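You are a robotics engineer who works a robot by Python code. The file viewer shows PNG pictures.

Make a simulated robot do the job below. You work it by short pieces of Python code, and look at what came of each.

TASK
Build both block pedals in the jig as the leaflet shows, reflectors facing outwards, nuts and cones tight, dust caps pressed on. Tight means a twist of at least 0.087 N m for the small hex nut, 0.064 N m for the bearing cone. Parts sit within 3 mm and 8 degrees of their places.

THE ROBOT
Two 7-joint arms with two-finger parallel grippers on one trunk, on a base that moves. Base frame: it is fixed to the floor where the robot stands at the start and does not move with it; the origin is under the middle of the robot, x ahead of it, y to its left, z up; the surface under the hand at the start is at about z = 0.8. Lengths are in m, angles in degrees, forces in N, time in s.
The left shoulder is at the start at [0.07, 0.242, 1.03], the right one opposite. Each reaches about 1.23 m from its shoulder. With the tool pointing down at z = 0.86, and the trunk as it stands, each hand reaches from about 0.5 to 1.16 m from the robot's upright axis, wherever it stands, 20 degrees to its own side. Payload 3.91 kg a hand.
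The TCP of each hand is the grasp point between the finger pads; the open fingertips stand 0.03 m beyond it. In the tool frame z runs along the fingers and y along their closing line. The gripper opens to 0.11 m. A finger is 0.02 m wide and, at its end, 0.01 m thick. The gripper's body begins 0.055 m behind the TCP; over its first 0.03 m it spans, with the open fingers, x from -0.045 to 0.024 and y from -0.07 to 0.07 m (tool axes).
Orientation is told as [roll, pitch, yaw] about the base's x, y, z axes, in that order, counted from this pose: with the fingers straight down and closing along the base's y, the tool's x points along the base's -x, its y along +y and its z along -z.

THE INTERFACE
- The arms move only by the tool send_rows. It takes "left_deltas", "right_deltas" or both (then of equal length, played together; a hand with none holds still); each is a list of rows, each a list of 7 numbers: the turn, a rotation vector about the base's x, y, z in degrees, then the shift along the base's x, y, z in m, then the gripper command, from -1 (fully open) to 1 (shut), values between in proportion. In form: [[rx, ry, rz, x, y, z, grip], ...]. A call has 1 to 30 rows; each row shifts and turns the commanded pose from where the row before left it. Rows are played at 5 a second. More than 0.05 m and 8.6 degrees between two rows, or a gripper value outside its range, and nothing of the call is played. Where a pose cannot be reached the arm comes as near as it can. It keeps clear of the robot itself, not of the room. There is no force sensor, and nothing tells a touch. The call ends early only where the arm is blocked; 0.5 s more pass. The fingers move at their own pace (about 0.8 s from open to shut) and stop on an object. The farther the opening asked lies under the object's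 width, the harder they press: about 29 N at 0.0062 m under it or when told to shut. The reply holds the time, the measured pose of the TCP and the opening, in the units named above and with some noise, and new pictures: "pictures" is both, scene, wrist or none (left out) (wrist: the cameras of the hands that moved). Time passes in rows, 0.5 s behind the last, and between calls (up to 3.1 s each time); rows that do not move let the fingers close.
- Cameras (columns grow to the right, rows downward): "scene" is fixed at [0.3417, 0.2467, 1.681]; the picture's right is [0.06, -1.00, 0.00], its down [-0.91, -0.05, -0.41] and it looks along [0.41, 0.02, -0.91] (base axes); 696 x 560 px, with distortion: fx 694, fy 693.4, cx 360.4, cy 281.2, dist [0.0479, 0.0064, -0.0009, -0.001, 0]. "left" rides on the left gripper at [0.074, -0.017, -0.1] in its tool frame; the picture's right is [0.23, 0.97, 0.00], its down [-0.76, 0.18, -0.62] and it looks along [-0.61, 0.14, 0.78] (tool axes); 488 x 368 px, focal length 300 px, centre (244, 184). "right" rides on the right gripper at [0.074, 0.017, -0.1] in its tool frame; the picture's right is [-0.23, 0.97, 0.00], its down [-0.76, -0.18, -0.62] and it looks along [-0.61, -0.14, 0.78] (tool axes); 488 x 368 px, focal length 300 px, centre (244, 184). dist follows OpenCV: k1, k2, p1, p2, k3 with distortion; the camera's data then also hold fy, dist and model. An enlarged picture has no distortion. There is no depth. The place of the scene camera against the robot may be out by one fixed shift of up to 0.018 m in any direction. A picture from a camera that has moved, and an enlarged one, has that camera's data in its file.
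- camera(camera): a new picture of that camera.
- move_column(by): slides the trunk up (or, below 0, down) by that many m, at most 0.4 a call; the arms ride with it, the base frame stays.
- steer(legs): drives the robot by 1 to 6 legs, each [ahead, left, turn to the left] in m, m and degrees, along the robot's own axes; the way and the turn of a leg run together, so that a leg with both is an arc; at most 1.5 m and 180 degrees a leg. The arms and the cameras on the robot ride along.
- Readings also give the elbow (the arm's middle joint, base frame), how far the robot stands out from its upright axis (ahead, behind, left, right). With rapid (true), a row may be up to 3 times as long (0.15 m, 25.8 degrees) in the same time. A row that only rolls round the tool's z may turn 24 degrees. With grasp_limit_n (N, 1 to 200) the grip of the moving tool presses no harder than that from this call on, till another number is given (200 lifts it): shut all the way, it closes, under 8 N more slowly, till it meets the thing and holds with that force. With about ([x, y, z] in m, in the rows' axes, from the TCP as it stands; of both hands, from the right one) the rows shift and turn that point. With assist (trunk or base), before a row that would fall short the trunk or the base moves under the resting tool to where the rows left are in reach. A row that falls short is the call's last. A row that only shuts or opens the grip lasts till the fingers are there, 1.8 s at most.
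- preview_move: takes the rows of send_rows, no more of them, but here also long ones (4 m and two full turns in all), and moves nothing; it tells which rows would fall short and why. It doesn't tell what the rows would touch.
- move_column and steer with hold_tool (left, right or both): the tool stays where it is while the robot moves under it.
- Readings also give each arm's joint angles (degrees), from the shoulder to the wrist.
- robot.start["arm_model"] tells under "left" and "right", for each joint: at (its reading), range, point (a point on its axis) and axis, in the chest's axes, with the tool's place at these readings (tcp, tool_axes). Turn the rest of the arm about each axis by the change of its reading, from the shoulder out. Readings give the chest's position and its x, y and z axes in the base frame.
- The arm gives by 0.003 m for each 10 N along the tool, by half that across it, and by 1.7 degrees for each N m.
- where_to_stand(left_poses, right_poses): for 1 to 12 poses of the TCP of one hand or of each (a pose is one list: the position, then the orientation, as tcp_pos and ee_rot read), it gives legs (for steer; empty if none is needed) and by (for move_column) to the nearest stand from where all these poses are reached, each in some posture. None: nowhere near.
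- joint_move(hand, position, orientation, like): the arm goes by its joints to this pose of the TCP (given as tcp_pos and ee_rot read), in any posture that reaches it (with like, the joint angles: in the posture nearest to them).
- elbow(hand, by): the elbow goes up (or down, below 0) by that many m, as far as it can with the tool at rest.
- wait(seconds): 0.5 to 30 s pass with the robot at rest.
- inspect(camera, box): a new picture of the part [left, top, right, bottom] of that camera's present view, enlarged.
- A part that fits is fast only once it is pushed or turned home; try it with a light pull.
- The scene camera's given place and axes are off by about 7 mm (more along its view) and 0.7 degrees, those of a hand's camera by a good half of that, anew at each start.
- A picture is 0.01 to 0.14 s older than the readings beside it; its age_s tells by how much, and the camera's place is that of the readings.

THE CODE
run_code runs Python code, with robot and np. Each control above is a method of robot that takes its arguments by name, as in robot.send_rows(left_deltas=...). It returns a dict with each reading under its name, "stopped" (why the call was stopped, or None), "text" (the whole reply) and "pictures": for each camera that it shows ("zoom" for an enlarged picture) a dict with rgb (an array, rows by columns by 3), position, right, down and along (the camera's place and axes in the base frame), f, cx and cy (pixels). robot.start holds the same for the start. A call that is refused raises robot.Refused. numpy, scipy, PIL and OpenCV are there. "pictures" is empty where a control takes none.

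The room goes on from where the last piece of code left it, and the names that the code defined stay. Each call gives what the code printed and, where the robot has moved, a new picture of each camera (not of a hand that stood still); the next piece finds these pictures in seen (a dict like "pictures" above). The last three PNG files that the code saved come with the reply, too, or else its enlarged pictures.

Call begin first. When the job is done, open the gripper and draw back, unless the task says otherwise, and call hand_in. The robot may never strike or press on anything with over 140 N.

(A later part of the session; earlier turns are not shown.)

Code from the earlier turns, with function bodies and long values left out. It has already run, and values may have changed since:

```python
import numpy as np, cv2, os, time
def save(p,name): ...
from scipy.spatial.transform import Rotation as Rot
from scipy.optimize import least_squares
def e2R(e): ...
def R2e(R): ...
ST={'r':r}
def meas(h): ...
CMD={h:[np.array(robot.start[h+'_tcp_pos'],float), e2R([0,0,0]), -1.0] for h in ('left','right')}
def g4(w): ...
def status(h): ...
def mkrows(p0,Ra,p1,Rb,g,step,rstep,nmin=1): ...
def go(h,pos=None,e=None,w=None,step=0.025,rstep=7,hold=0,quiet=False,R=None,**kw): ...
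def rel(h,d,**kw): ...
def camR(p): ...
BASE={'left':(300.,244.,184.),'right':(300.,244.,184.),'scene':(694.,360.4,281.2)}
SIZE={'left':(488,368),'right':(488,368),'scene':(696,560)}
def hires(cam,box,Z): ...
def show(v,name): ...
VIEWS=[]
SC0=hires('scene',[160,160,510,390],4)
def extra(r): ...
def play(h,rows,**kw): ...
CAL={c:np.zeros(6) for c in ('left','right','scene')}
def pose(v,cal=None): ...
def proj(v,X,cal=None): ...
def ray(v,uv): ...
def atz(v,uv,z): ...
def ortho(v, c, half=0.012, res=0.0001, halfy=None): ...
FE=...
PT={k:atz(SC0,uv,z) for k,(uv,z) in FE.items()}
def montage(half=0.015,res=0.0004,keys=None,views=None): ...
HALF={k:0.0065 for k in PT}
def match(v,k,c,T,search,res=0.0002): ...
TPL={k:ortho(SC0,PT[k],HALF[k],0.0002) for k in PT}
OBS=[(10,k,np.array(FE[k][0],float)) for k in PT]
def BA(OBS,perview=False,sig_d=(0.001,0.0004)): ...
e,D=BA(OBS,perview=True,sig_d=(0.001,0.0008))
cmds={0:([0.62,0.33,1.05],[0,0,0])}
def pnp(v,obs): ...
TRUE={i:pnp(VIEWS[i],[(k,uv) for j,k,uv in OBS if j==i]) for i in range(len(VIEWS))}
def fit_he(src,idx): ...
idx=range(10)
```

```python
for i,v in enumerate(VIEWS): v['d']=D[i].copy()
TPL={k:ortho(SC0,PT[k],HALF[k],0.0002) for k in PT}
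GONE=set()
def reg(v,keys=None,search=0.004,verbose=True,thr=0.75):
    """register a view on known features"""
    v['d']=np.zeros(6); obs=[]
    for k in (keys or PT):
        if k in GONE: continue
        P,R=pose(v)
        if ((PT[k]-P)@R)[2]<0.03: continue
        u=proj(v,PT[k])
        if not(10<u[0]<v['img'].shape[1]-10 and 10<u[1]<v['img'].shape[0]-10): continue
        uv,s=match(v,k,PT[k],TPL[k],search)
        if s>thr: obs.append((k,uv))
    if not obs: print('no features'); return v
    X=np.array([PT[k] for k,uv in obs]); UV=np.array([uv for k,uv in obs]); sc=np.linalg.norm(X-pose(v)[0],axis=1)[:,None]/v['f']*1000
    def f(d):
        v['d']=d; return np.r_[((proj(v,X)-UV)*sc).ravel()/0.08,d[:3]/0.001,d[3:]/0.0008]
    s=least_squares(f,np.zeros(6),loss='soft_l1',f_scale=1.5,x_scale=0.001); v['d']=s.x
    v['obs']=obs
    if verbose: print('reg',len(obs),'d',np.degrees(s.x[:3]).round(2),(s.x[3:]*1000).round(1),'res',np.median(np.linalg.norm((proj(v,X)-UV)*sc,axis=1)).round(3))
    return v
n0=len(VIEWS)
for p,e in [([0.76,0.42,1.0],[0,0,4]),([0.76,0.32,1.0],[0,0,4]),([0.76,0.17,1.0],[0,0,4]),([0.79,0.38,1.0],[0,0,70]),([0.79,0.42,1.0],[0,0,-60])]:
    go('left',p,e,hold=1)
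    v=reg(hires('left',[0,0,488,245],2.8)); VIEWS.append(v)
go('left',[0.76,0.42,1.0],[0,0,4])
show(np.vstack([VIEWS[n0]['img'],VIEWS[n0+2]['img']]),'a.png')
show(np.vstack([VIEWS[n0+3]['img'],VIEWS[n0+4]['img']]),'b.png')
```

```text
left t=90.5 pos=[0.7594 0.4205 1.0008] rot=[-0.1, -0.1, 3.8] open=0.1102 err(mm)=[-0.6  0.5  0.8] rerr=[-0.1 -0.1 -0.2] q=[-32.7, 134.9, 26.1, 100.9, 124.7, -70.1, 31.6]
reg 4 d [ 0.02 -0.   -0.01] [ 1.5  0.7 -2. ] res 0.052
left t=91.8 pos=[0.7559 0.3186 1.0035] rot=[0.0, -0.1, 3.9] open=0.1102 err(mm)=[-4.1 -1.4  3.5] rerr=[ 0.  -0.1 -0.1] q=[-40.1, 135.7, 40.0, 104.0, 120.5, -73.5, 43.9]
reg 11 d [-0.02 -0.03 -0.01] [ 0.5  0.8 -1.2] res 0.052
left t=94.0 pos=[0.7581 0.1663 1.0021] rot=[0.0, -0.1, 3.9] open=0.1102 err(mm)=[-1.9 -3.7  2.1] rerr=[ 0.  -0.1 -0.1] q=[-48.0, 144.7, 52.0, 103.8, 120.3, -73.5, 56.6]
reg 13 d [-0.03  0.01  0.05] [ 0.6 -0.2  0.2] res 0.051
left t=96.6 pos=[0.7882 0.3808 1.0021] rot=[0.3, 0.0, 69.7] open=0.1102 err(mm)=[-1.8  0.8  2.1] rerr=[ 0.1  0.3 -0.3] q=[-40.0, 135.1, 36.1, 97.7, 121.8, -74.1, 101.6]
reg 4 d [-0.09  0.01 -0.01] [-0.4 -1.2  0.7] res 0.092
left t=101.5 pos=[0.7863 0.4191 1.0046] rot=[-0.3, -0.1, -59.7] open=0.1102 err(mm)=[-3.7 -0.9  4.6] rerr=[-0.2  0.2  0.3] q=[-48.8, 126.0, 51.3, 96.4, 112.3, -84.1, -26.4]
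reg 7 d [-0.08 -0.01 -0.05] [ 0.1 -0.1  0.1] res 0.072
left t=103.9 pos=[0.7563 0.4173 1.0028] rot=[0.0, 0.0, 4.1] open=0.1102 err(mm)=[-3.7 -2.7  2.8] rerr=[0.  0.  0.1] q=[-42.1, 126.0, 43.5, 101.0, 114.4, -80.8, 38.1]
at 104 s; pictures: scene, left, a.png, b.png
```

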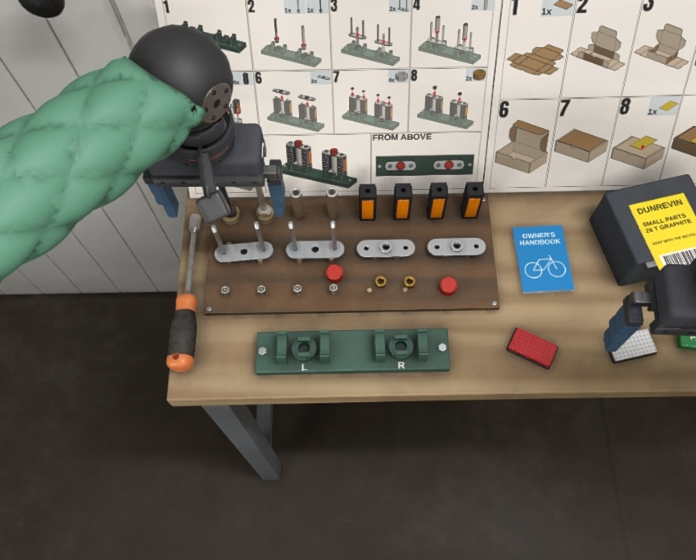

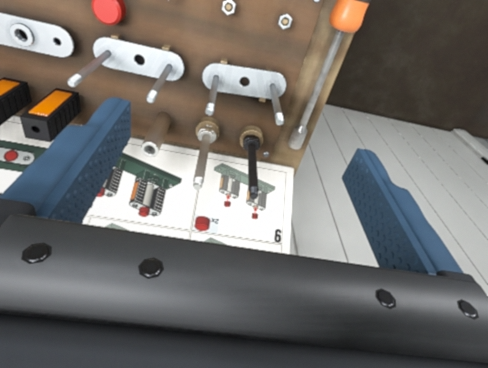

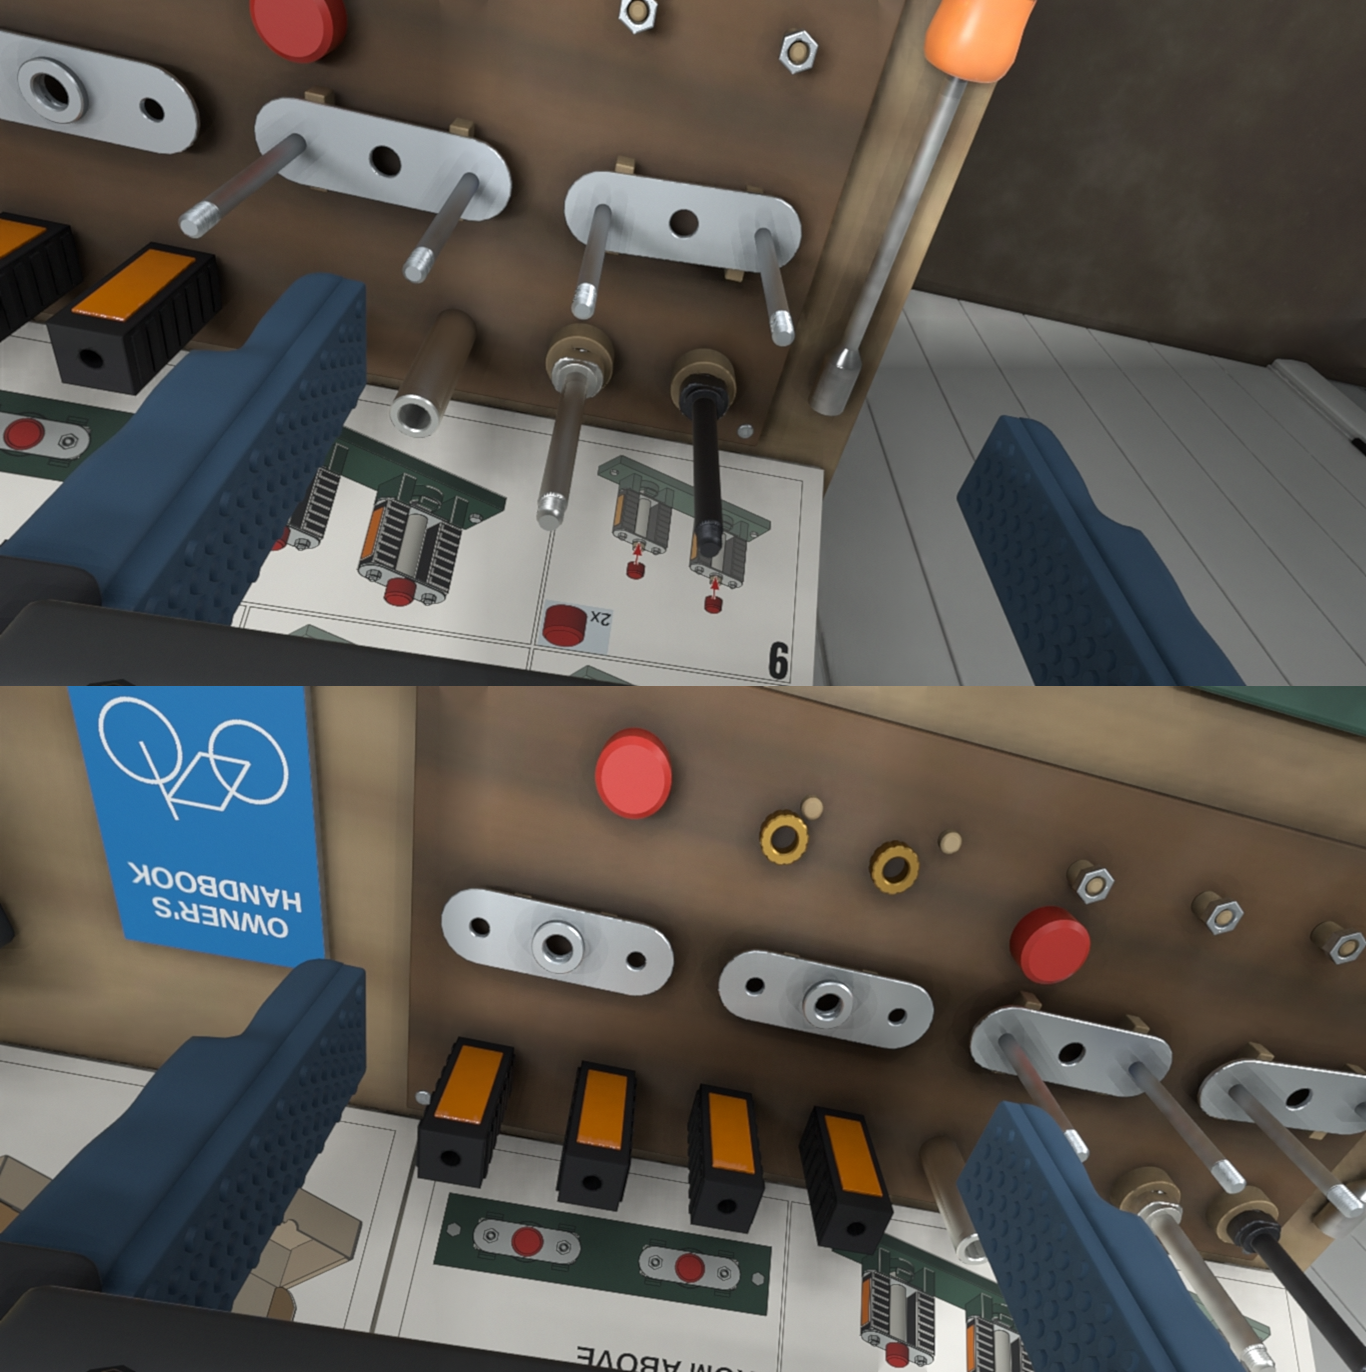

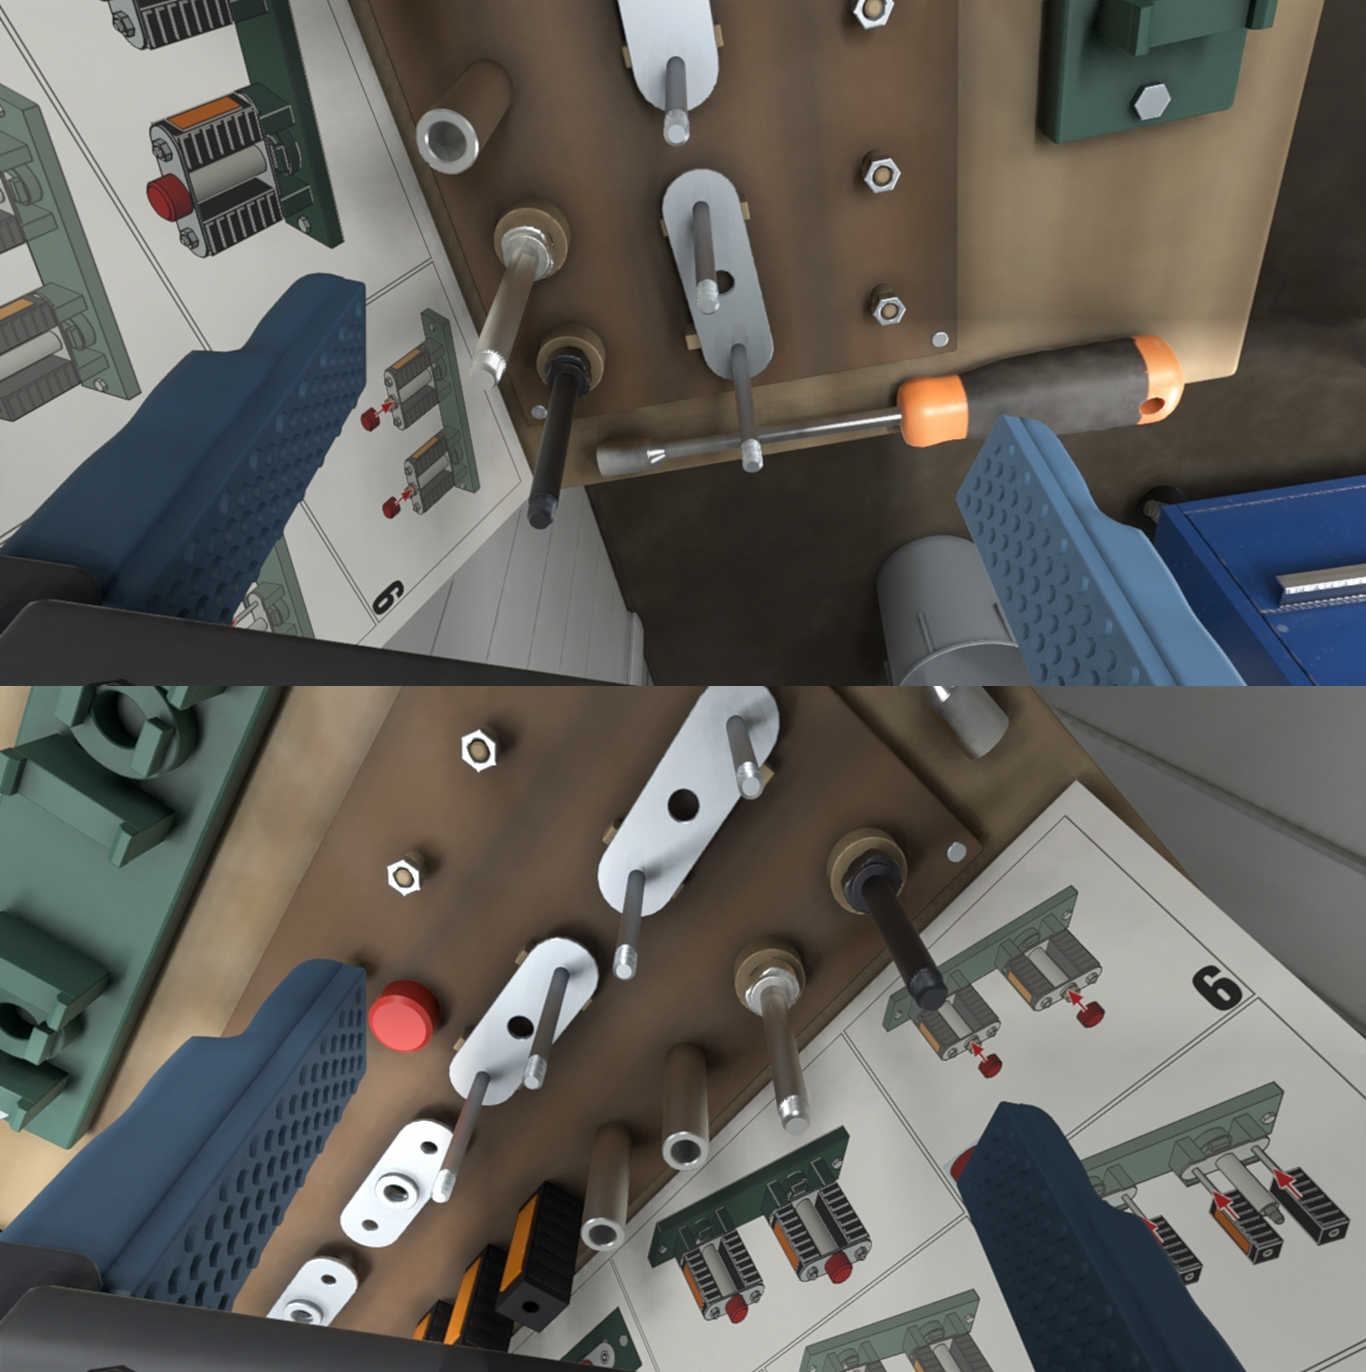

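```python
def tri(obs,verbose=False):
    A=np.zeros((3,3)); b=np.zeros(3); rs=[]
    for v,uv in obs:
        if isinstance(v,int): v=VIEWS[v]
        P,d=ray(v,uv); M=np.eye(3)-np.outer(d,d); A+=M; b+=M@P; rs.append((M,P))
    X=np.linalg.solve(A,b)
    if verbose: print('   res mm',[round(float(np.linalg.norm(M@(X-P))*1000),2) for M,P in rs])
    return X
def samp(v,X):
    uv=proj(v,X).astype(np.float32)
    if 'blur' not in v: v['blur']=cv2.GaussianBlur(v['img'].astype(np.float32),(0,0),0.7)
    o=cv2.remap(v['blur'],uv[...,0],uv[...,1],cv2.INTER_CUBIC,borderValue=(np.nan,)*3)
    return o
def circfit(views,c,r,fitz=True,fitr=True,rng=(0.001,0.0005,0.0003),sign=0,arc=None,verbose=True,gmin=4):
    views=[VIEWS[v] if isinstance(v,int) else v for v in views]
    c=np.array(c,float)
    for g in rng:
        E=[]
        for v in views:
            th=np.linspace(0,2*np.pi,72,endpoint=False)
            if arc is not None:
                P,_=pose(v); a0=np.arctan2(*(c-P)[[1,0]])+np.radians(arc[0])  # 0 = far side
                th=a0+np.radians(np.linspace(-arc[1],arc[1],48))
            s=np.linspace(-g,g,41)
            X=c+np.stack([np.cos(th)[:,None]*(r+s),np.sin(th)[:,None]*(r+s),0*th[:,None]*s],-1)
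            o=samp(v,X); dd=o[:,3:]-o[:,:-3]
            G=np.linalg.norm(dd,axis=2) if sign==0 else sign*dd.sum(2)/1.7
            G=np.nan_to_num(G)/(3*(s[1]-s[0])*1e4)*2
            j=G.argmax(1)
            for i in range(len(th)):
                if 0<j[i]<G.shape[1]-1 and G[i,j[i]]>gmin:
                    Xe=0.5*(X[i,j[i]+1]+X[i,j[i]+2]); P,_=pose(v); E.append(np.r_[P,(Xe-P)/(Xe-P)[2]])
        E=np.array(E)
        def f(x):
            z=x[2] if fitz else c[2]; rr=x[3] if fitr else r
            Q=E[:,:2]+E[:,3:5]*(z-E[:,2:3]); return np.r_[(np.linalg.norm(Q-x[:2],axis=1)-rr)*1000,(x[2]-c[2])*20,(x[3]-r)*20]
        s_=least_squares(f,np.r_[c,r],loss='cauchy',f_scale=0.08,x_scale=0.001)
        c=np.r_[s_.x[:2],s_.x[2] if fitz else c[2]]; r=s_.x[3] if fitr else r
    if verbose: print('circ',c.round(5),'d=%.2f'%(2000*r),'n',len(E),'med',np.median(np.abs(s_.fun)).round(3),'inl %.2f'%np.mean(np.abs(s_.fun)<0.12))
    return c,r
T={}
for k,o in dict(spL=[(20,(709,545)),(23,(540,518)),(24,(930,310)),(10,(234,68))],
 spR=[(20,(549,517)),(23,(484,378)),(24,(796,436)),(10,(385,66))],
 s1a=[(20,(783,336)),(23,(752,463)),(24,(751,103)),(10,(216,267))],
 s1b=[(20,(583,309)),(23,(707,303)),(24,(624,284)),(10,(385,253))],
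 s2a=[(20,(415,271)),(23,(677,133)),(24,(532,395)),(10,(521,252))],
 s2b=[(20,(192,224)),(24,(441,509)),(10,(692,248))],
 sl1=[(20,(415,413)),(23,(447,141)),(24,(684,465)),(10,(544,129))],
 sl2=[(24,(602,547)),(10,(688,126))],
 b1=[(20,(91,357)),(22,(855,542)),(10,(830,123))],b2=[(22,(726,520)),(10,(973,120))],b3=[(22,(591,496)),(10,(1116,117))],b4=[(22,(450,472)),(10,(1259,115))],
 capA=[(10,(698,447)),(22,(1054,266)),(24,(404,336))],capB=[(10,(1153,497)),(22,(633,90))]).items():
    T[k]=tri(o,True); print(k,T[k])
ALL=list(range(len(VIEWS)))
JO=(PT['JL']+PT['JR'])/2; JY=(PT['JL']-PT['JR']); JY[2]=0; JY/=np.linalg.norm(JY); JX=np.array([JY[1],-JY[0],0]); JYAW=np.degrees(np.arctan2(JX[1],JX[0])); print(JO,JYAW)
def J(u,w,z): return np.array([JO[0],JO[1],0])+JX*u+JY*w+np.array([0,0,z])
def toJ(X): d=np.array(X)-JO; return np.array([d@JX,d@JY,X[2]])
for z in (0.825,0.83):
    print(toJ(atz(SC0,(576,751),z)),toJ(atz(SC0,(963,743),z)))
ims=[]
for z in (0.822,0.826,0.830,0.834,0.838,0.842):
    ims.append(np.mean([ortho(VIEWS[i],J(0,0.063,z),0.026,0.0002,0.045) for i in (0,1,2,3,6,7,8,9,10,12,16)],0).astype(np.uint8))
show(np.clip(np.vstack([np.hstack(ims[:3]),np.hstack(ims[3:])])*1.6,0,255).astype(np.uint8),'a.png')
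```

```text
res mm [0.4, 0.35, 0.62, 0.69]
spL [0.8402 0.4522 0.9103]
   res mm [0.53, 0.55, 0.37, 0.55]
spR [0.8439 0.4043 0.9099]
   res mm [0.38, 0.05, 0.29, 0.06]
s1a [0.7767 0.4527 0.8939]
   res mm [0.23, 0.19, 0.23, 0.16]
s1b [0.7845 0.3994 0.8936]
   res mm [0.31, 0.08, 0.1, 0.22]
s2a [0.7869 0.356  0.8939]
   res mm [0.56, 0.03, 0.53]
s2b [0.7913 0.3018 0.893 ]
   res mm [0.73, 0.36, 0.31, 0.49]
sl1 [0.8471 0.3561 0.8703]
   res mm [0.37, 0.37]
sl2 [0.8508 0.3081 0.8703]
   res mm [0.29, 0.1, 0.23]
b1 [0.8539 0.2603 0.8715]
   res mm [0.0, 0.0]
b2 [0.8581 0.2125 0.8709]
   res mm [0.08, 0.08]
b3 [0.8626 0.1644 0.8695]
   res mm [0.05, 0.05]
b4 [0.8648 0.1165 0.8712]
   res mm [0.54, 0.36, 0.27]
capA [0.7562 0.3006 0.8195]
   res mm [0.26, 0.26]
capB [0.7438 0.1465 0.823 ]
[0.6485 0.2697 0.8178] 4.19000048181638
[0.0003 0.0618 0.825 ] [ 0.0003 -0.0622  0.825 ]
[-0.0014  0.0614  0.83  ] [-0.0014 -0.0619  0.83  ]
at 104 s; pictures: a.png
```

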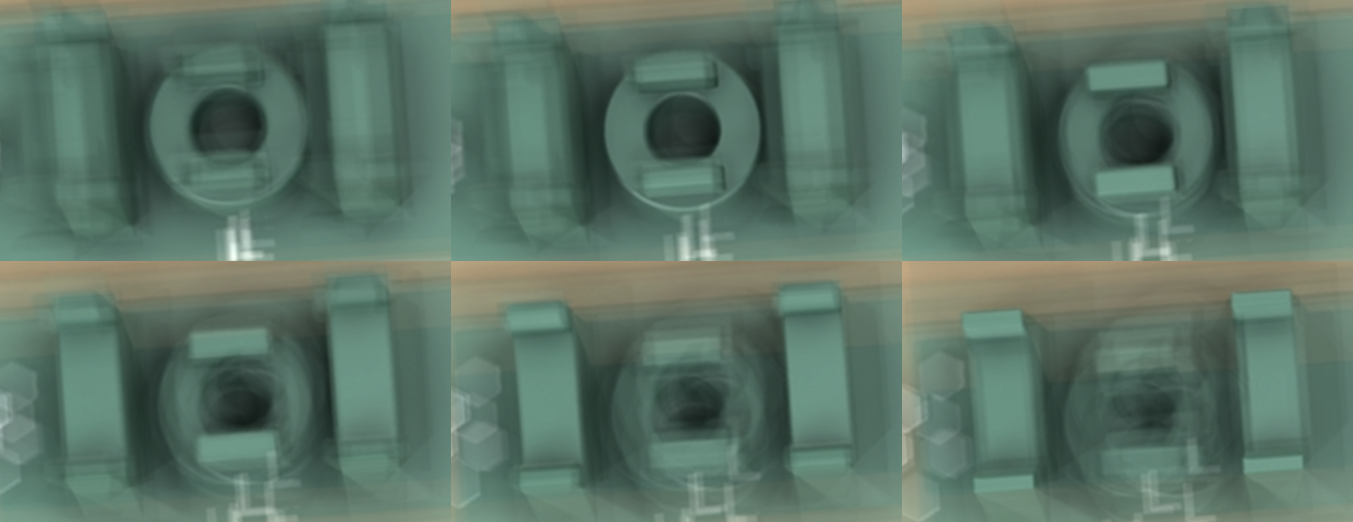

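```python
CAMT={'left':(np.array([0.074,-0.017,-0.1]),np.array([[0.2265,0.974,0],[-0.7625,0.1773,-0.6222],[-0.606,0.1409,0.7829]]).T),
      'right':(np.array([0.074,0.017,-0.1]),np.array([[-0.2265,0.974,0],[-0.7625,-0.1773,-0.6222],[-0.606,-0.1409,0.7829]]).T)}
for h in CAMT:
    Rs=[VIEWS[i]['tcp'][h][1].T@VIEWS[i]['R'] for i in range(20) if VIEWS[i]['cam']==h]
    CAMT[h]=(CAMT[h][0],Rot.from_matrix(Rs).mean().as_matrix()); print(CAMT[h][1].T)
def lookpose(h,C,X,pix=(244,100),roll=0):
    C=np.array(C,float); d=np.array(X,float)-C; d/=np.linalg.norm(d)
    t,Rc=CAMT[h]; dt=Rc@np.array([(pix[0]-244)/300,(pix[1]-184)/300,1]); dt/=np.linalg.norm(dt)
    def fr(a,b):
        b=b-a*(a@b); b/=np.linalg.norm(b); return np.stack([a,b,np.cross(a,b)],1)
    dn=np.array([0,0,-1.]); dn=Rot.from_rotvec(d*np.radians(roll)).apply(dn)
    R=fr(d,dn)@fr(dt,np.array([1.,0,0])).T
    return C-R@t,R
def preview(h,p,R):
    rows=mkrows(CMD[h][0],CMD[h][1],np.array(p),R,CMD[h][2],0.04,8)[:30]
    r=robot.preview_move(**{h+'_deltas':rows}); print(r['text'])
p,R=lookpose('right',[0.57,-0.03,0.90],J(0,0,0.875)); print(p,R2e(R),R[:,2]); 
preview('right',p+[0,0,0.12],R)
```

```text
[[ 0.2269  0.9739  0.0005]
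 [-0.7613  0.1777 -0.6235]
 [-0.6074  0.1411  0.7818]]
[[-0.2264  0.974  -0.0009]
 [-0.7618 -0.1777 -0.623 ]
 [-0.607  -0.1404  0.7822]]
[0.6086 0.0878 0.9202] [  5.412  -63.1108  75.3316] [ 0.1336  0.8829 -0.4502]
every row is in reach
at 104 s; pictures: scene
```

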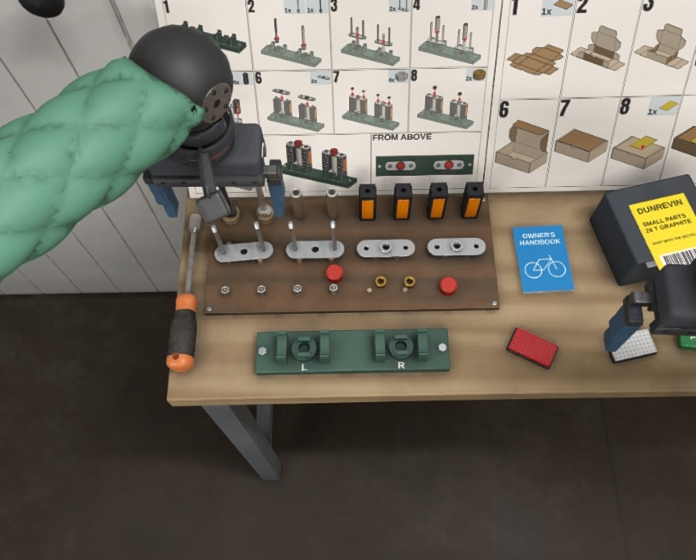

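```python
p,R=lookpose('right',[0.55,-0.07,0.90],J(0,0,0.875)); SIDE=(p,R)
go('right',p+[0,-0.02,0.13],R=R)
print(ST['r']['right_elbow'])
go('right',p,R=R,step=0.015); print(ST['r']['right_elbow'])
go('left',[0.70,0.33,1.0],[0,0,JYAW])
go('left',J(0,0.062,0.97),[0,0,JYAW],w=0.03,hold=3)
v=hires('right',[120,0,400,200],3.6); SV=v; show(v['img'][::-1,::-1],'a.png')
```

```text
right t=107.4 pos=[0.5935 0.0264 1.0541] rot=[5.3, -63.6, 73.8] open=0.1102 err(mm)=[ 1.9 -0.1  2.6] rerr=[-0.1 -0.  -0.1] q=[75.6, 44.0, -58.9, 130.4, -90.4, 49.2, -171.6]
[0.4727, -0.5955, 0.9492]
right t=109.7 pos=[0.5927 0.0456 0.922 ] rot=[5.4, -63.6, 73.8] open=0.1102 err(mm)=[ 1.1 -0.9  0.5] rerr=[-0.1  0.  -0. ] q=[81.6, 47.1, -83.6, 131.1, -101.5, 30.3, -169.7]
[0.463, -0.6127, 0.9809]
left t=111.3 pos=[0.6975 0.3304 1.0046] rot=[0.1, 0.0, 4.3] open=0.1102 err(mm)=[-2.5  0.4  4.6] rerr=[0.1 0.  0.1] q=[-40.2, 127.6, 45.2, 111.8, 115.1, -78.4, 49.7]
left t=112.5 pos=[0.6423 0.3313 0.9728] rot=[0.0, -0.1, 4.4] open=0.03 err(mm)=[-1.6 -0.3  2.8] rerr=[ 0.  -0.1  0.2] q=[-38.7, 123.1, 43.4, 120.1, 111.6, -77.1, 54.1]
at 113 s; pictures: scene, right, left, a.png
```

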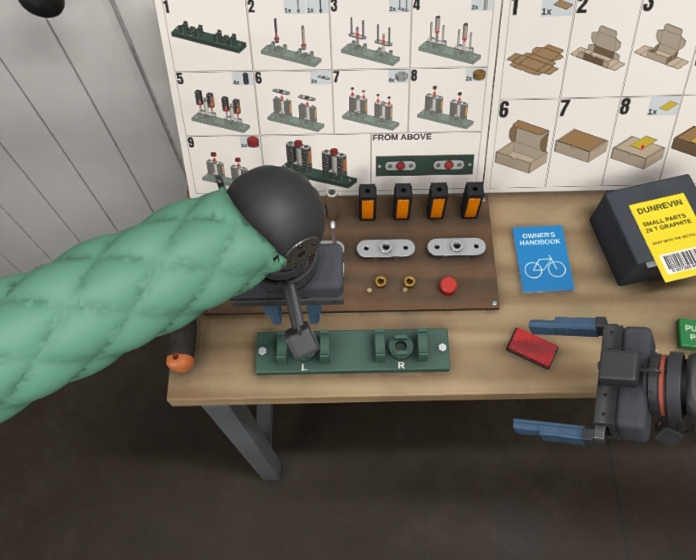

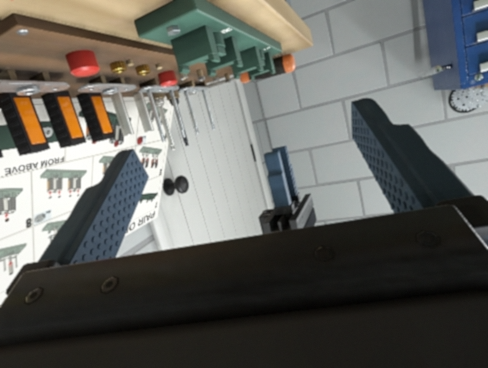

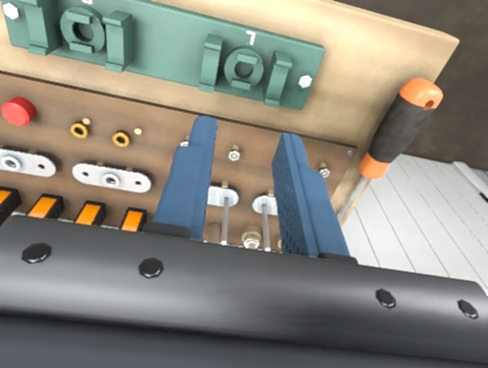

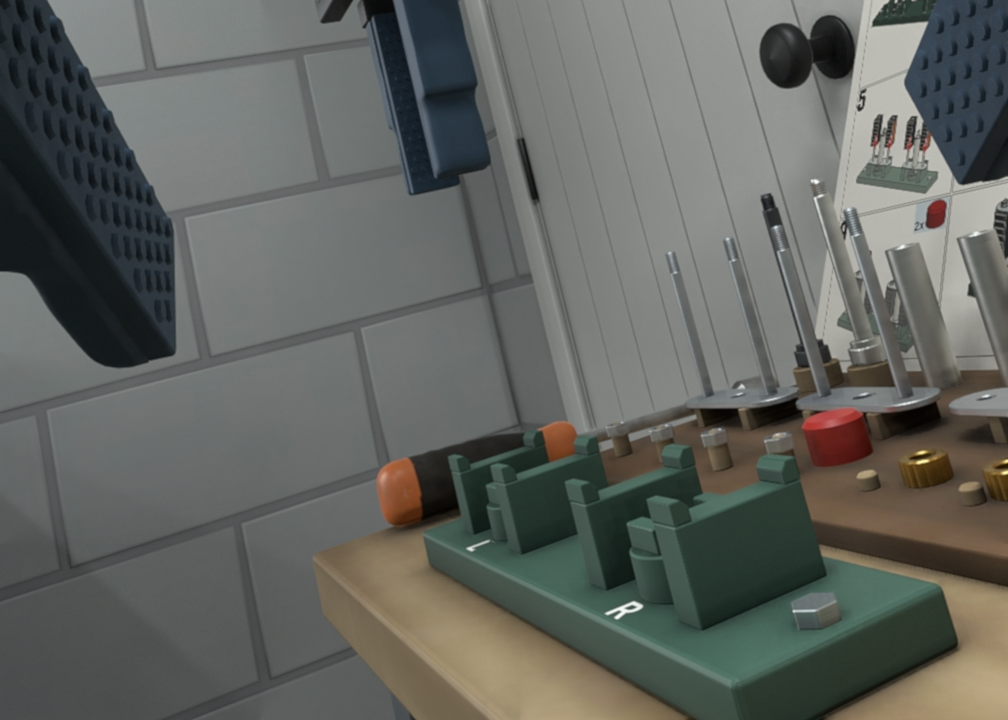

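```python
def toolpose(v):
    """tool pose implied by the (registered) camera pose"""
    P,R=pose(v); t,Rc=HE[v['cam']]; Rt=R@Rc.T; return P-Rt@t,Rt
HE={}
for h in ('left','right'):
    t,Rc=CAMT[h]; HE[h]=(t+Rc@CAL[h][3:],Rc@Rot.from_rotvec(CAL[h][:3]).as_matrix()); print(h,HE[h][0])
def projT(v,Xt):
    t,Rc=HE[v['cam']]; Y=(np.asarray(Xt,float)-t)@Rc
    return np.stack([v['f']*Y[...,0]/Y[...,2]+v['cx'],v['f']*Y[...,1]/Y[...,2]+v['cy']],-1)
def poly(img,uv,col=(0,255,0),closed=False):
    cv2.polylines(img,[np.round(np.asarray(uv)*16).astype(np.int32)],closed,col,1,cv2.LINE_AA,4)
FV=[]; ims=[]
for w in (0.11,0.06,0.012):
    go('left',w=w,hold=6,quiet=True); o=ST['r']['left_opening']; print(o)
    for s in (-1,1):
        u=projT(dict(cam='left',f=300,cx=244,cy=184),[0,s*(o/2+0.002),0.026])
        v=hires('left',[u[0]-40,u[1]-30,u[0]+40,u[1]+30],6); v['s']=s; v['w']=o; FV.append(v)
        im=v['img'].copy(); im=np.clip(im*1.5,0,255).astype(np.uint8)
        poly(im,projT(v,[[0.01,s*o/2,0],[0.01,s*o/2,0.03],[-0.01,s*o/2,0.03],[-0.01,s*o/2,0]]),(255,255,0))
        ims.append(im)
show(np.vstack([np.hstack(ims[0::2]),np.hstack(ims[1::2])]),'a.png')
```

```text
left [ 0.0767 -0.019  -0.1001]
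right [ 0.078   0.0215 -0.1049]
0.1098
0.0593
0.0119
at 119 s; pictures: scene, left, a.png
```

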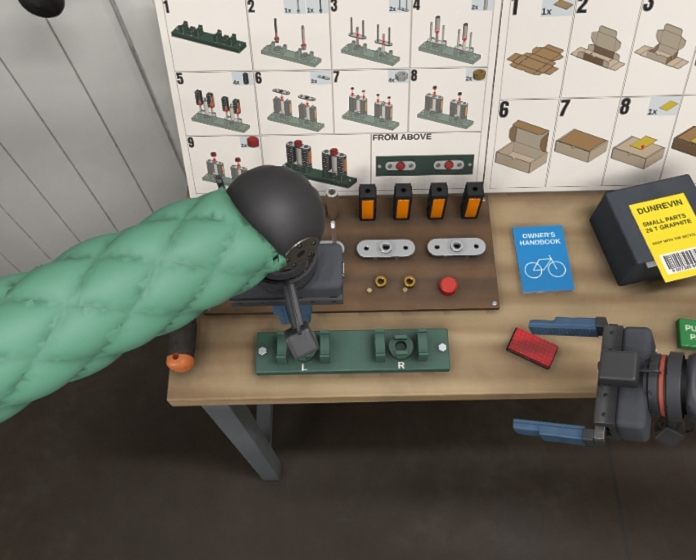

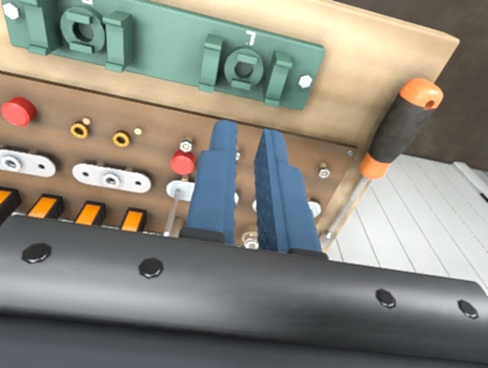

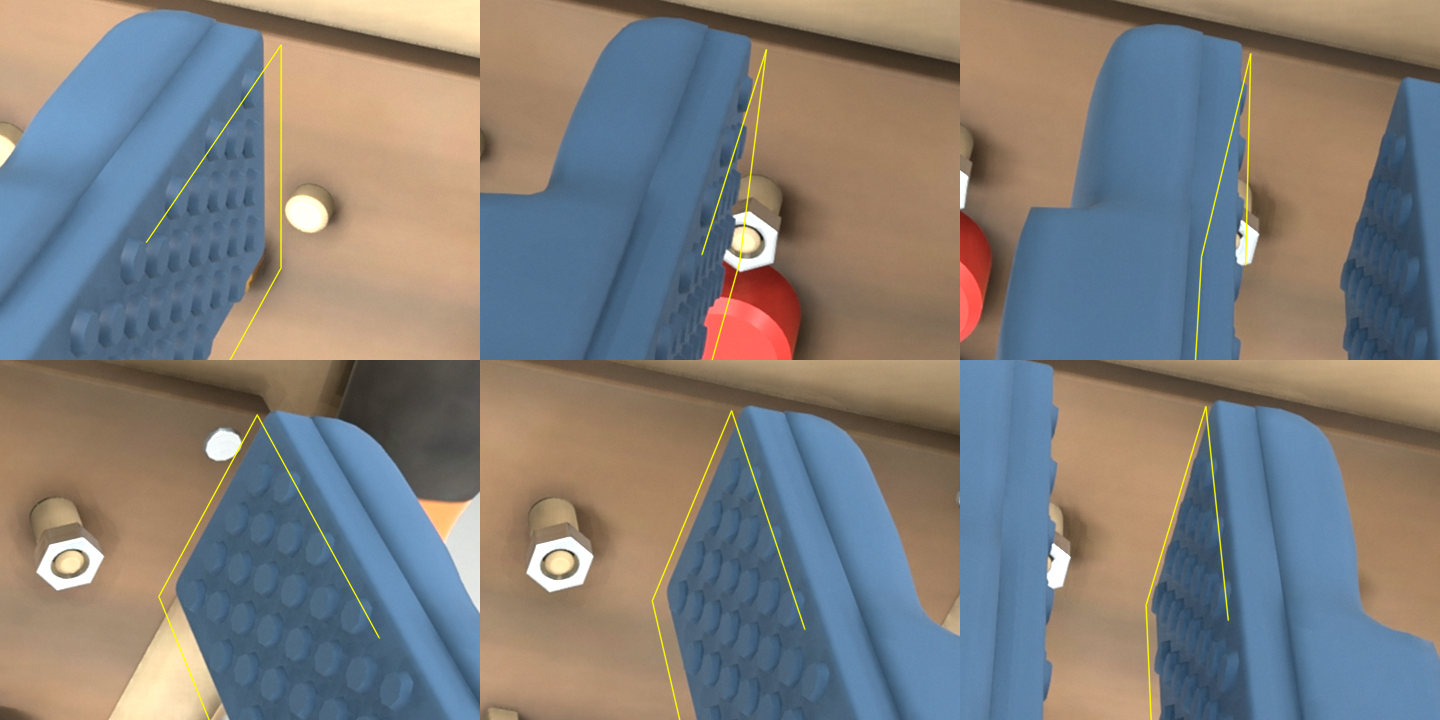

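```python
fo=[(0,1,(264,33)),(0,-1,(265,256)),(1,1,(270,49)),(1,-1,(175,228)),(2,1,(271,38)),(3,1,(264,44)),(3,-1,(186,234)),(4,1,(283,43)),(5,1,(254,39))]
def f(x):
    out=[]
    for i,sx,uv in fo:
        v=FV[i]; out+=list(projT(v,np.array([sx*x[4],v['s']*(v['w']/2+x[3]),0.03])+x[:3])-uv)
    return np.array(out)
s=least_squares(f,[0,0,0,0.0007,0.01]); print(s.x*1000,s.fun.round(1))
go('left',[0.72,0.40,1.0],[0,0,JYAW],w=0.05)
go('left',[0.835,0.428,0.99],[0,0,JYAW],w=0.11,hold=4)
def box_at(cam,X,w=None,Z=6):
    r=robot.camera(camera=cam)['pictures'][cam]; f0,cx,cy=BASE[cam]
    v=dict(cam=cam,f=f0,cx=cx,cy=cy,P=np.array(r['position']),R=camR(r)); return proj(v,X)
def look(cam,X,Z=6,nx=1,ny=1):
    u=box_at(cam,X); W,H=SIZE[cam]; tw=W/Z*(1 if nx==1 else 0.95*nx); th=H/Z*(1 if ny==1 else 0.95*ny)
    l=float(np.clip(u[0]-tw/2,0,W-tw)); t=float(np.clip(u[1]-th/2,0,H-th))
    return hires(cam,[l,t,l+tw,t+th],Z)
v=look('left',[0.842,0.428,0.84],6,2,3); show(v,'a.png'); SPV=v
```

```text
[ 1.5152 -0.2766 -1.1197  0.6701  9.7734] [-0.5 -1.  -0.2 -1.8  1.9  0.7 -1.5  1.6  2.4 -0.1 -0.4  0.7 -1.8 -0.9 -1.2  0.1  1.   0.8]
left t=120.4 pos=[0.7172 0.4001 1.0024] rot=[-0.2, 0.2, 4.3] open=0.05 err(mm)=[-2.8  0.1  2.4] rerr=[-0.2  0.2  0.1] q=[-40.1, 123.7, 43.4, 107.3, 113.6, -80.8, 42.5]
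left t=122.2 pos=[0.8341 0.4269 0.9938] rot=[0.0, -0.1, 4.4] open=0.1101 err(mm)=[-0.9 -1.1  3.8] rerr=[ 0.  -0.1  0.2] q=[-48.7, 131.4, 45.3, 89.7, 116.0, -79.5, 32.7]
at 122 s; pictures: scene, left, a.png
```

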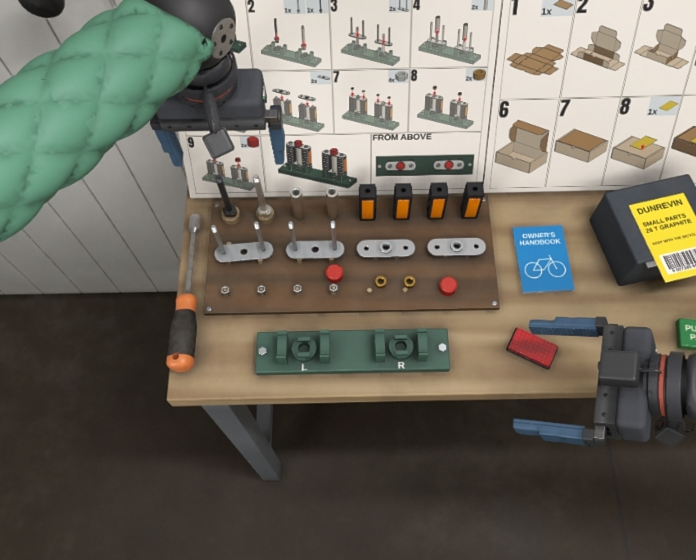

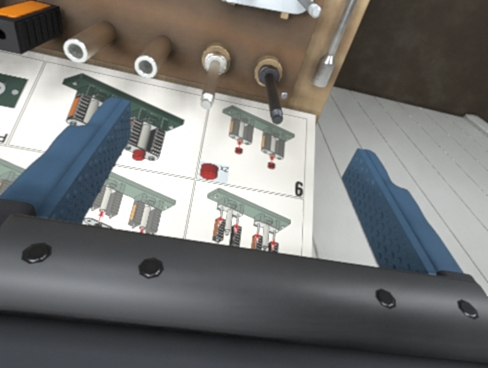

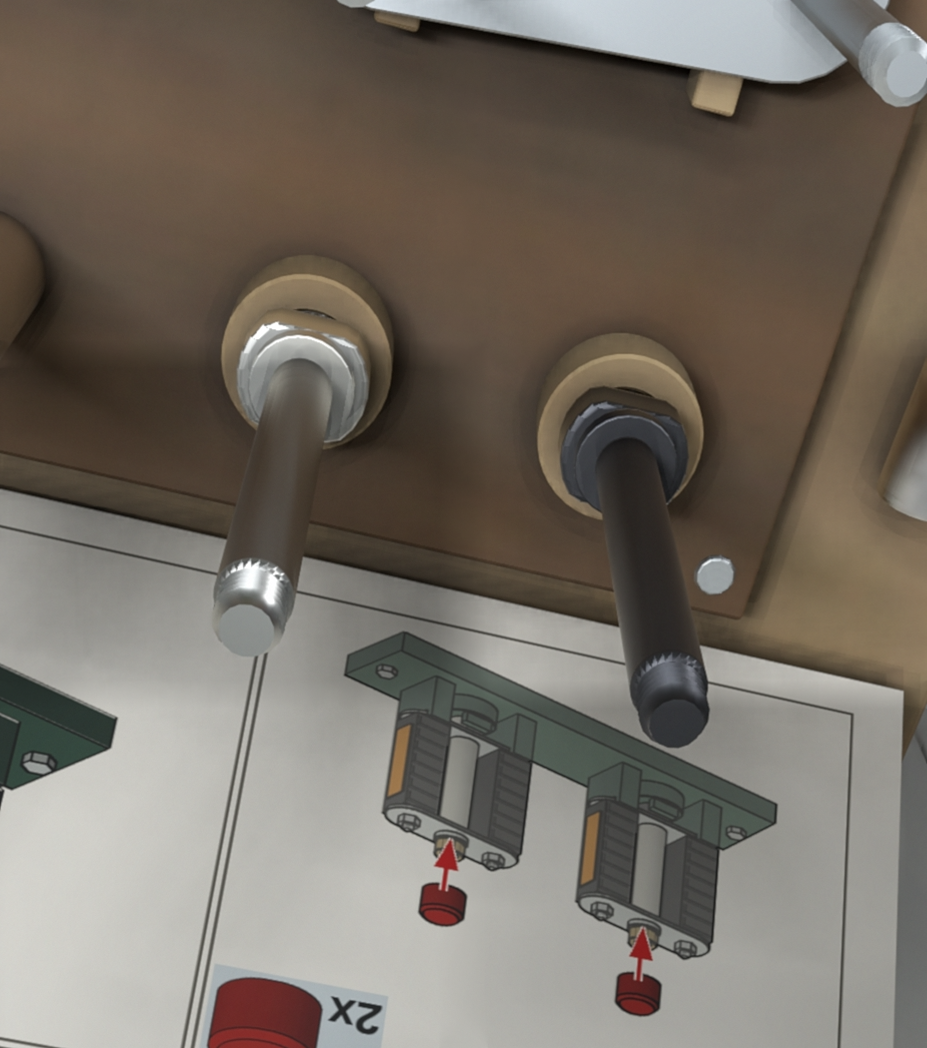

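```python
def orthoJ(v,c,half=0.012,res=0.0001,halfy=None,yaw=None):
    a_=np.radians(JYAW if yaw is None else yaw); ex=np.array([np.cos(a_),np.sin(a_),0]); ey=np.array([-ex[1],ex[0],0])
    n=int(round(2*half/res))+1; m=int(round(2*(halfy or half)/res))+1
    a=(np.arange(n)-(n-1)/2)*res; b=(np.arange(m)-(m-1)/2)*res
    X=np.array(c)-a[:,None,None]*ex-b[None,:,None]*ey
    uv=proj(v,X).astype(np.float32)
    return cv2.remap(v['img'],uv[...,0],uv[...,1],cv2.INTER_CUBIC)
def gam(im,g=0.6): return (255*(im/255.)**g).astype(np.uint8)
def grid(im,res,step=0.005,col=(255,255,0)):
    im=im.copy(); ov=im.copy(); h,w=im.shape[:2]; ci,cj=(h-1)/2,(w-1)/2
    for k in range(-40,41):
        i=int(round(ci+k*step/res)); j=int(round(cj+k*step/res))
        if 0<=i<h: ov[i,:]=col if k else (255,0,0)
        if 0<=j<w: ov[:,j]=col if k else (255,0,0)
    return cv2.addWeighted(im,0.65,ov,0.35,0)
CUP={}
for k in ('spL','spR'):
    CUP[k],_=circfit([10,20,23,24],[T[k][0],T[k][1],0.818],0.012,rng=(0.0015,0.0008,0.0004),arc=(180,110))
    circfit([10,20,23,24],T[k],0.003,rng=(0.0008,0.0004))
SOCK={}
for k,w in (('L',0.062),('R',-0.062)):
    SOCK[k],_=circfit(range(20),J(0,w,0.826),0.0155,arc=(0,180)); print(toJ(SOCK[k]))
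    c,_=circfit(range(20),J(0,w,0.826),0.0075,arc=(0,180)); print(toJ(c))
ims=[]
for k in ('spL','spR'):
    ims.append(np.hstack([grid(gam(orthoJ(v,[CUP[k][0],CUP[k][1],z],0.014,0.00007)),0.00007,0.0025) for v,z in ((SPV,0.819),(SPV,0.825),(SC0,0.819),(SC0,0.825))]))
show(np.vstack(ims),'a.png')
ims=[]
for z in (0.831,0.842):
    ims.append(np.hstack([grid(gam(np.median([orthoJ(VIEWS[i],J(0,w,z),0.024,0.0001,0.038) for i in (0,1,6,7,8,9,10,12,16)],0).astype(np.uint8),0.7),0.0001) for w in (0.062,-0.062)]))
show(np.vstack(ims),'b.png')
```

```text
circ [0.8406 0.4523 0.8185] d=25.39 n 190 med 0.117 inl 0.51
circ [0.8403 0.4521 0.9105] d=7.28 n 202 med 0.14 inl 0.44
circ [0.844  0.4042 0.8184] d=25.32 n 190 med 0.108 inl 0.53
circ [0.8442 0.4041 0.9099] d=7.19 n 198 med 0.134 inl 0.46
circ [0.6442 0.3315 0.8253] d=31.27 n 742 med 0.115 inl 0.51
[0.0003 0.0619 0.8253]
circ [0.6439 0.3316 0.8245] d=14.98 n 770 med 0.109 inl 0.53
[-0.      0.062   0.8245]
circ [0.6532 0.2077 0.8254] d=31.25 n 666 med 0.103 inl 0.54
[ 0.0002 -0.0623  0.8254]
circ [0.6528 0.2077 0.8249] d=15.00 n 685 med 0.112 inl 0.53
[-0.0003 -0.0622  0.8249]
at 122 s; pictures: a.png, b.png
```

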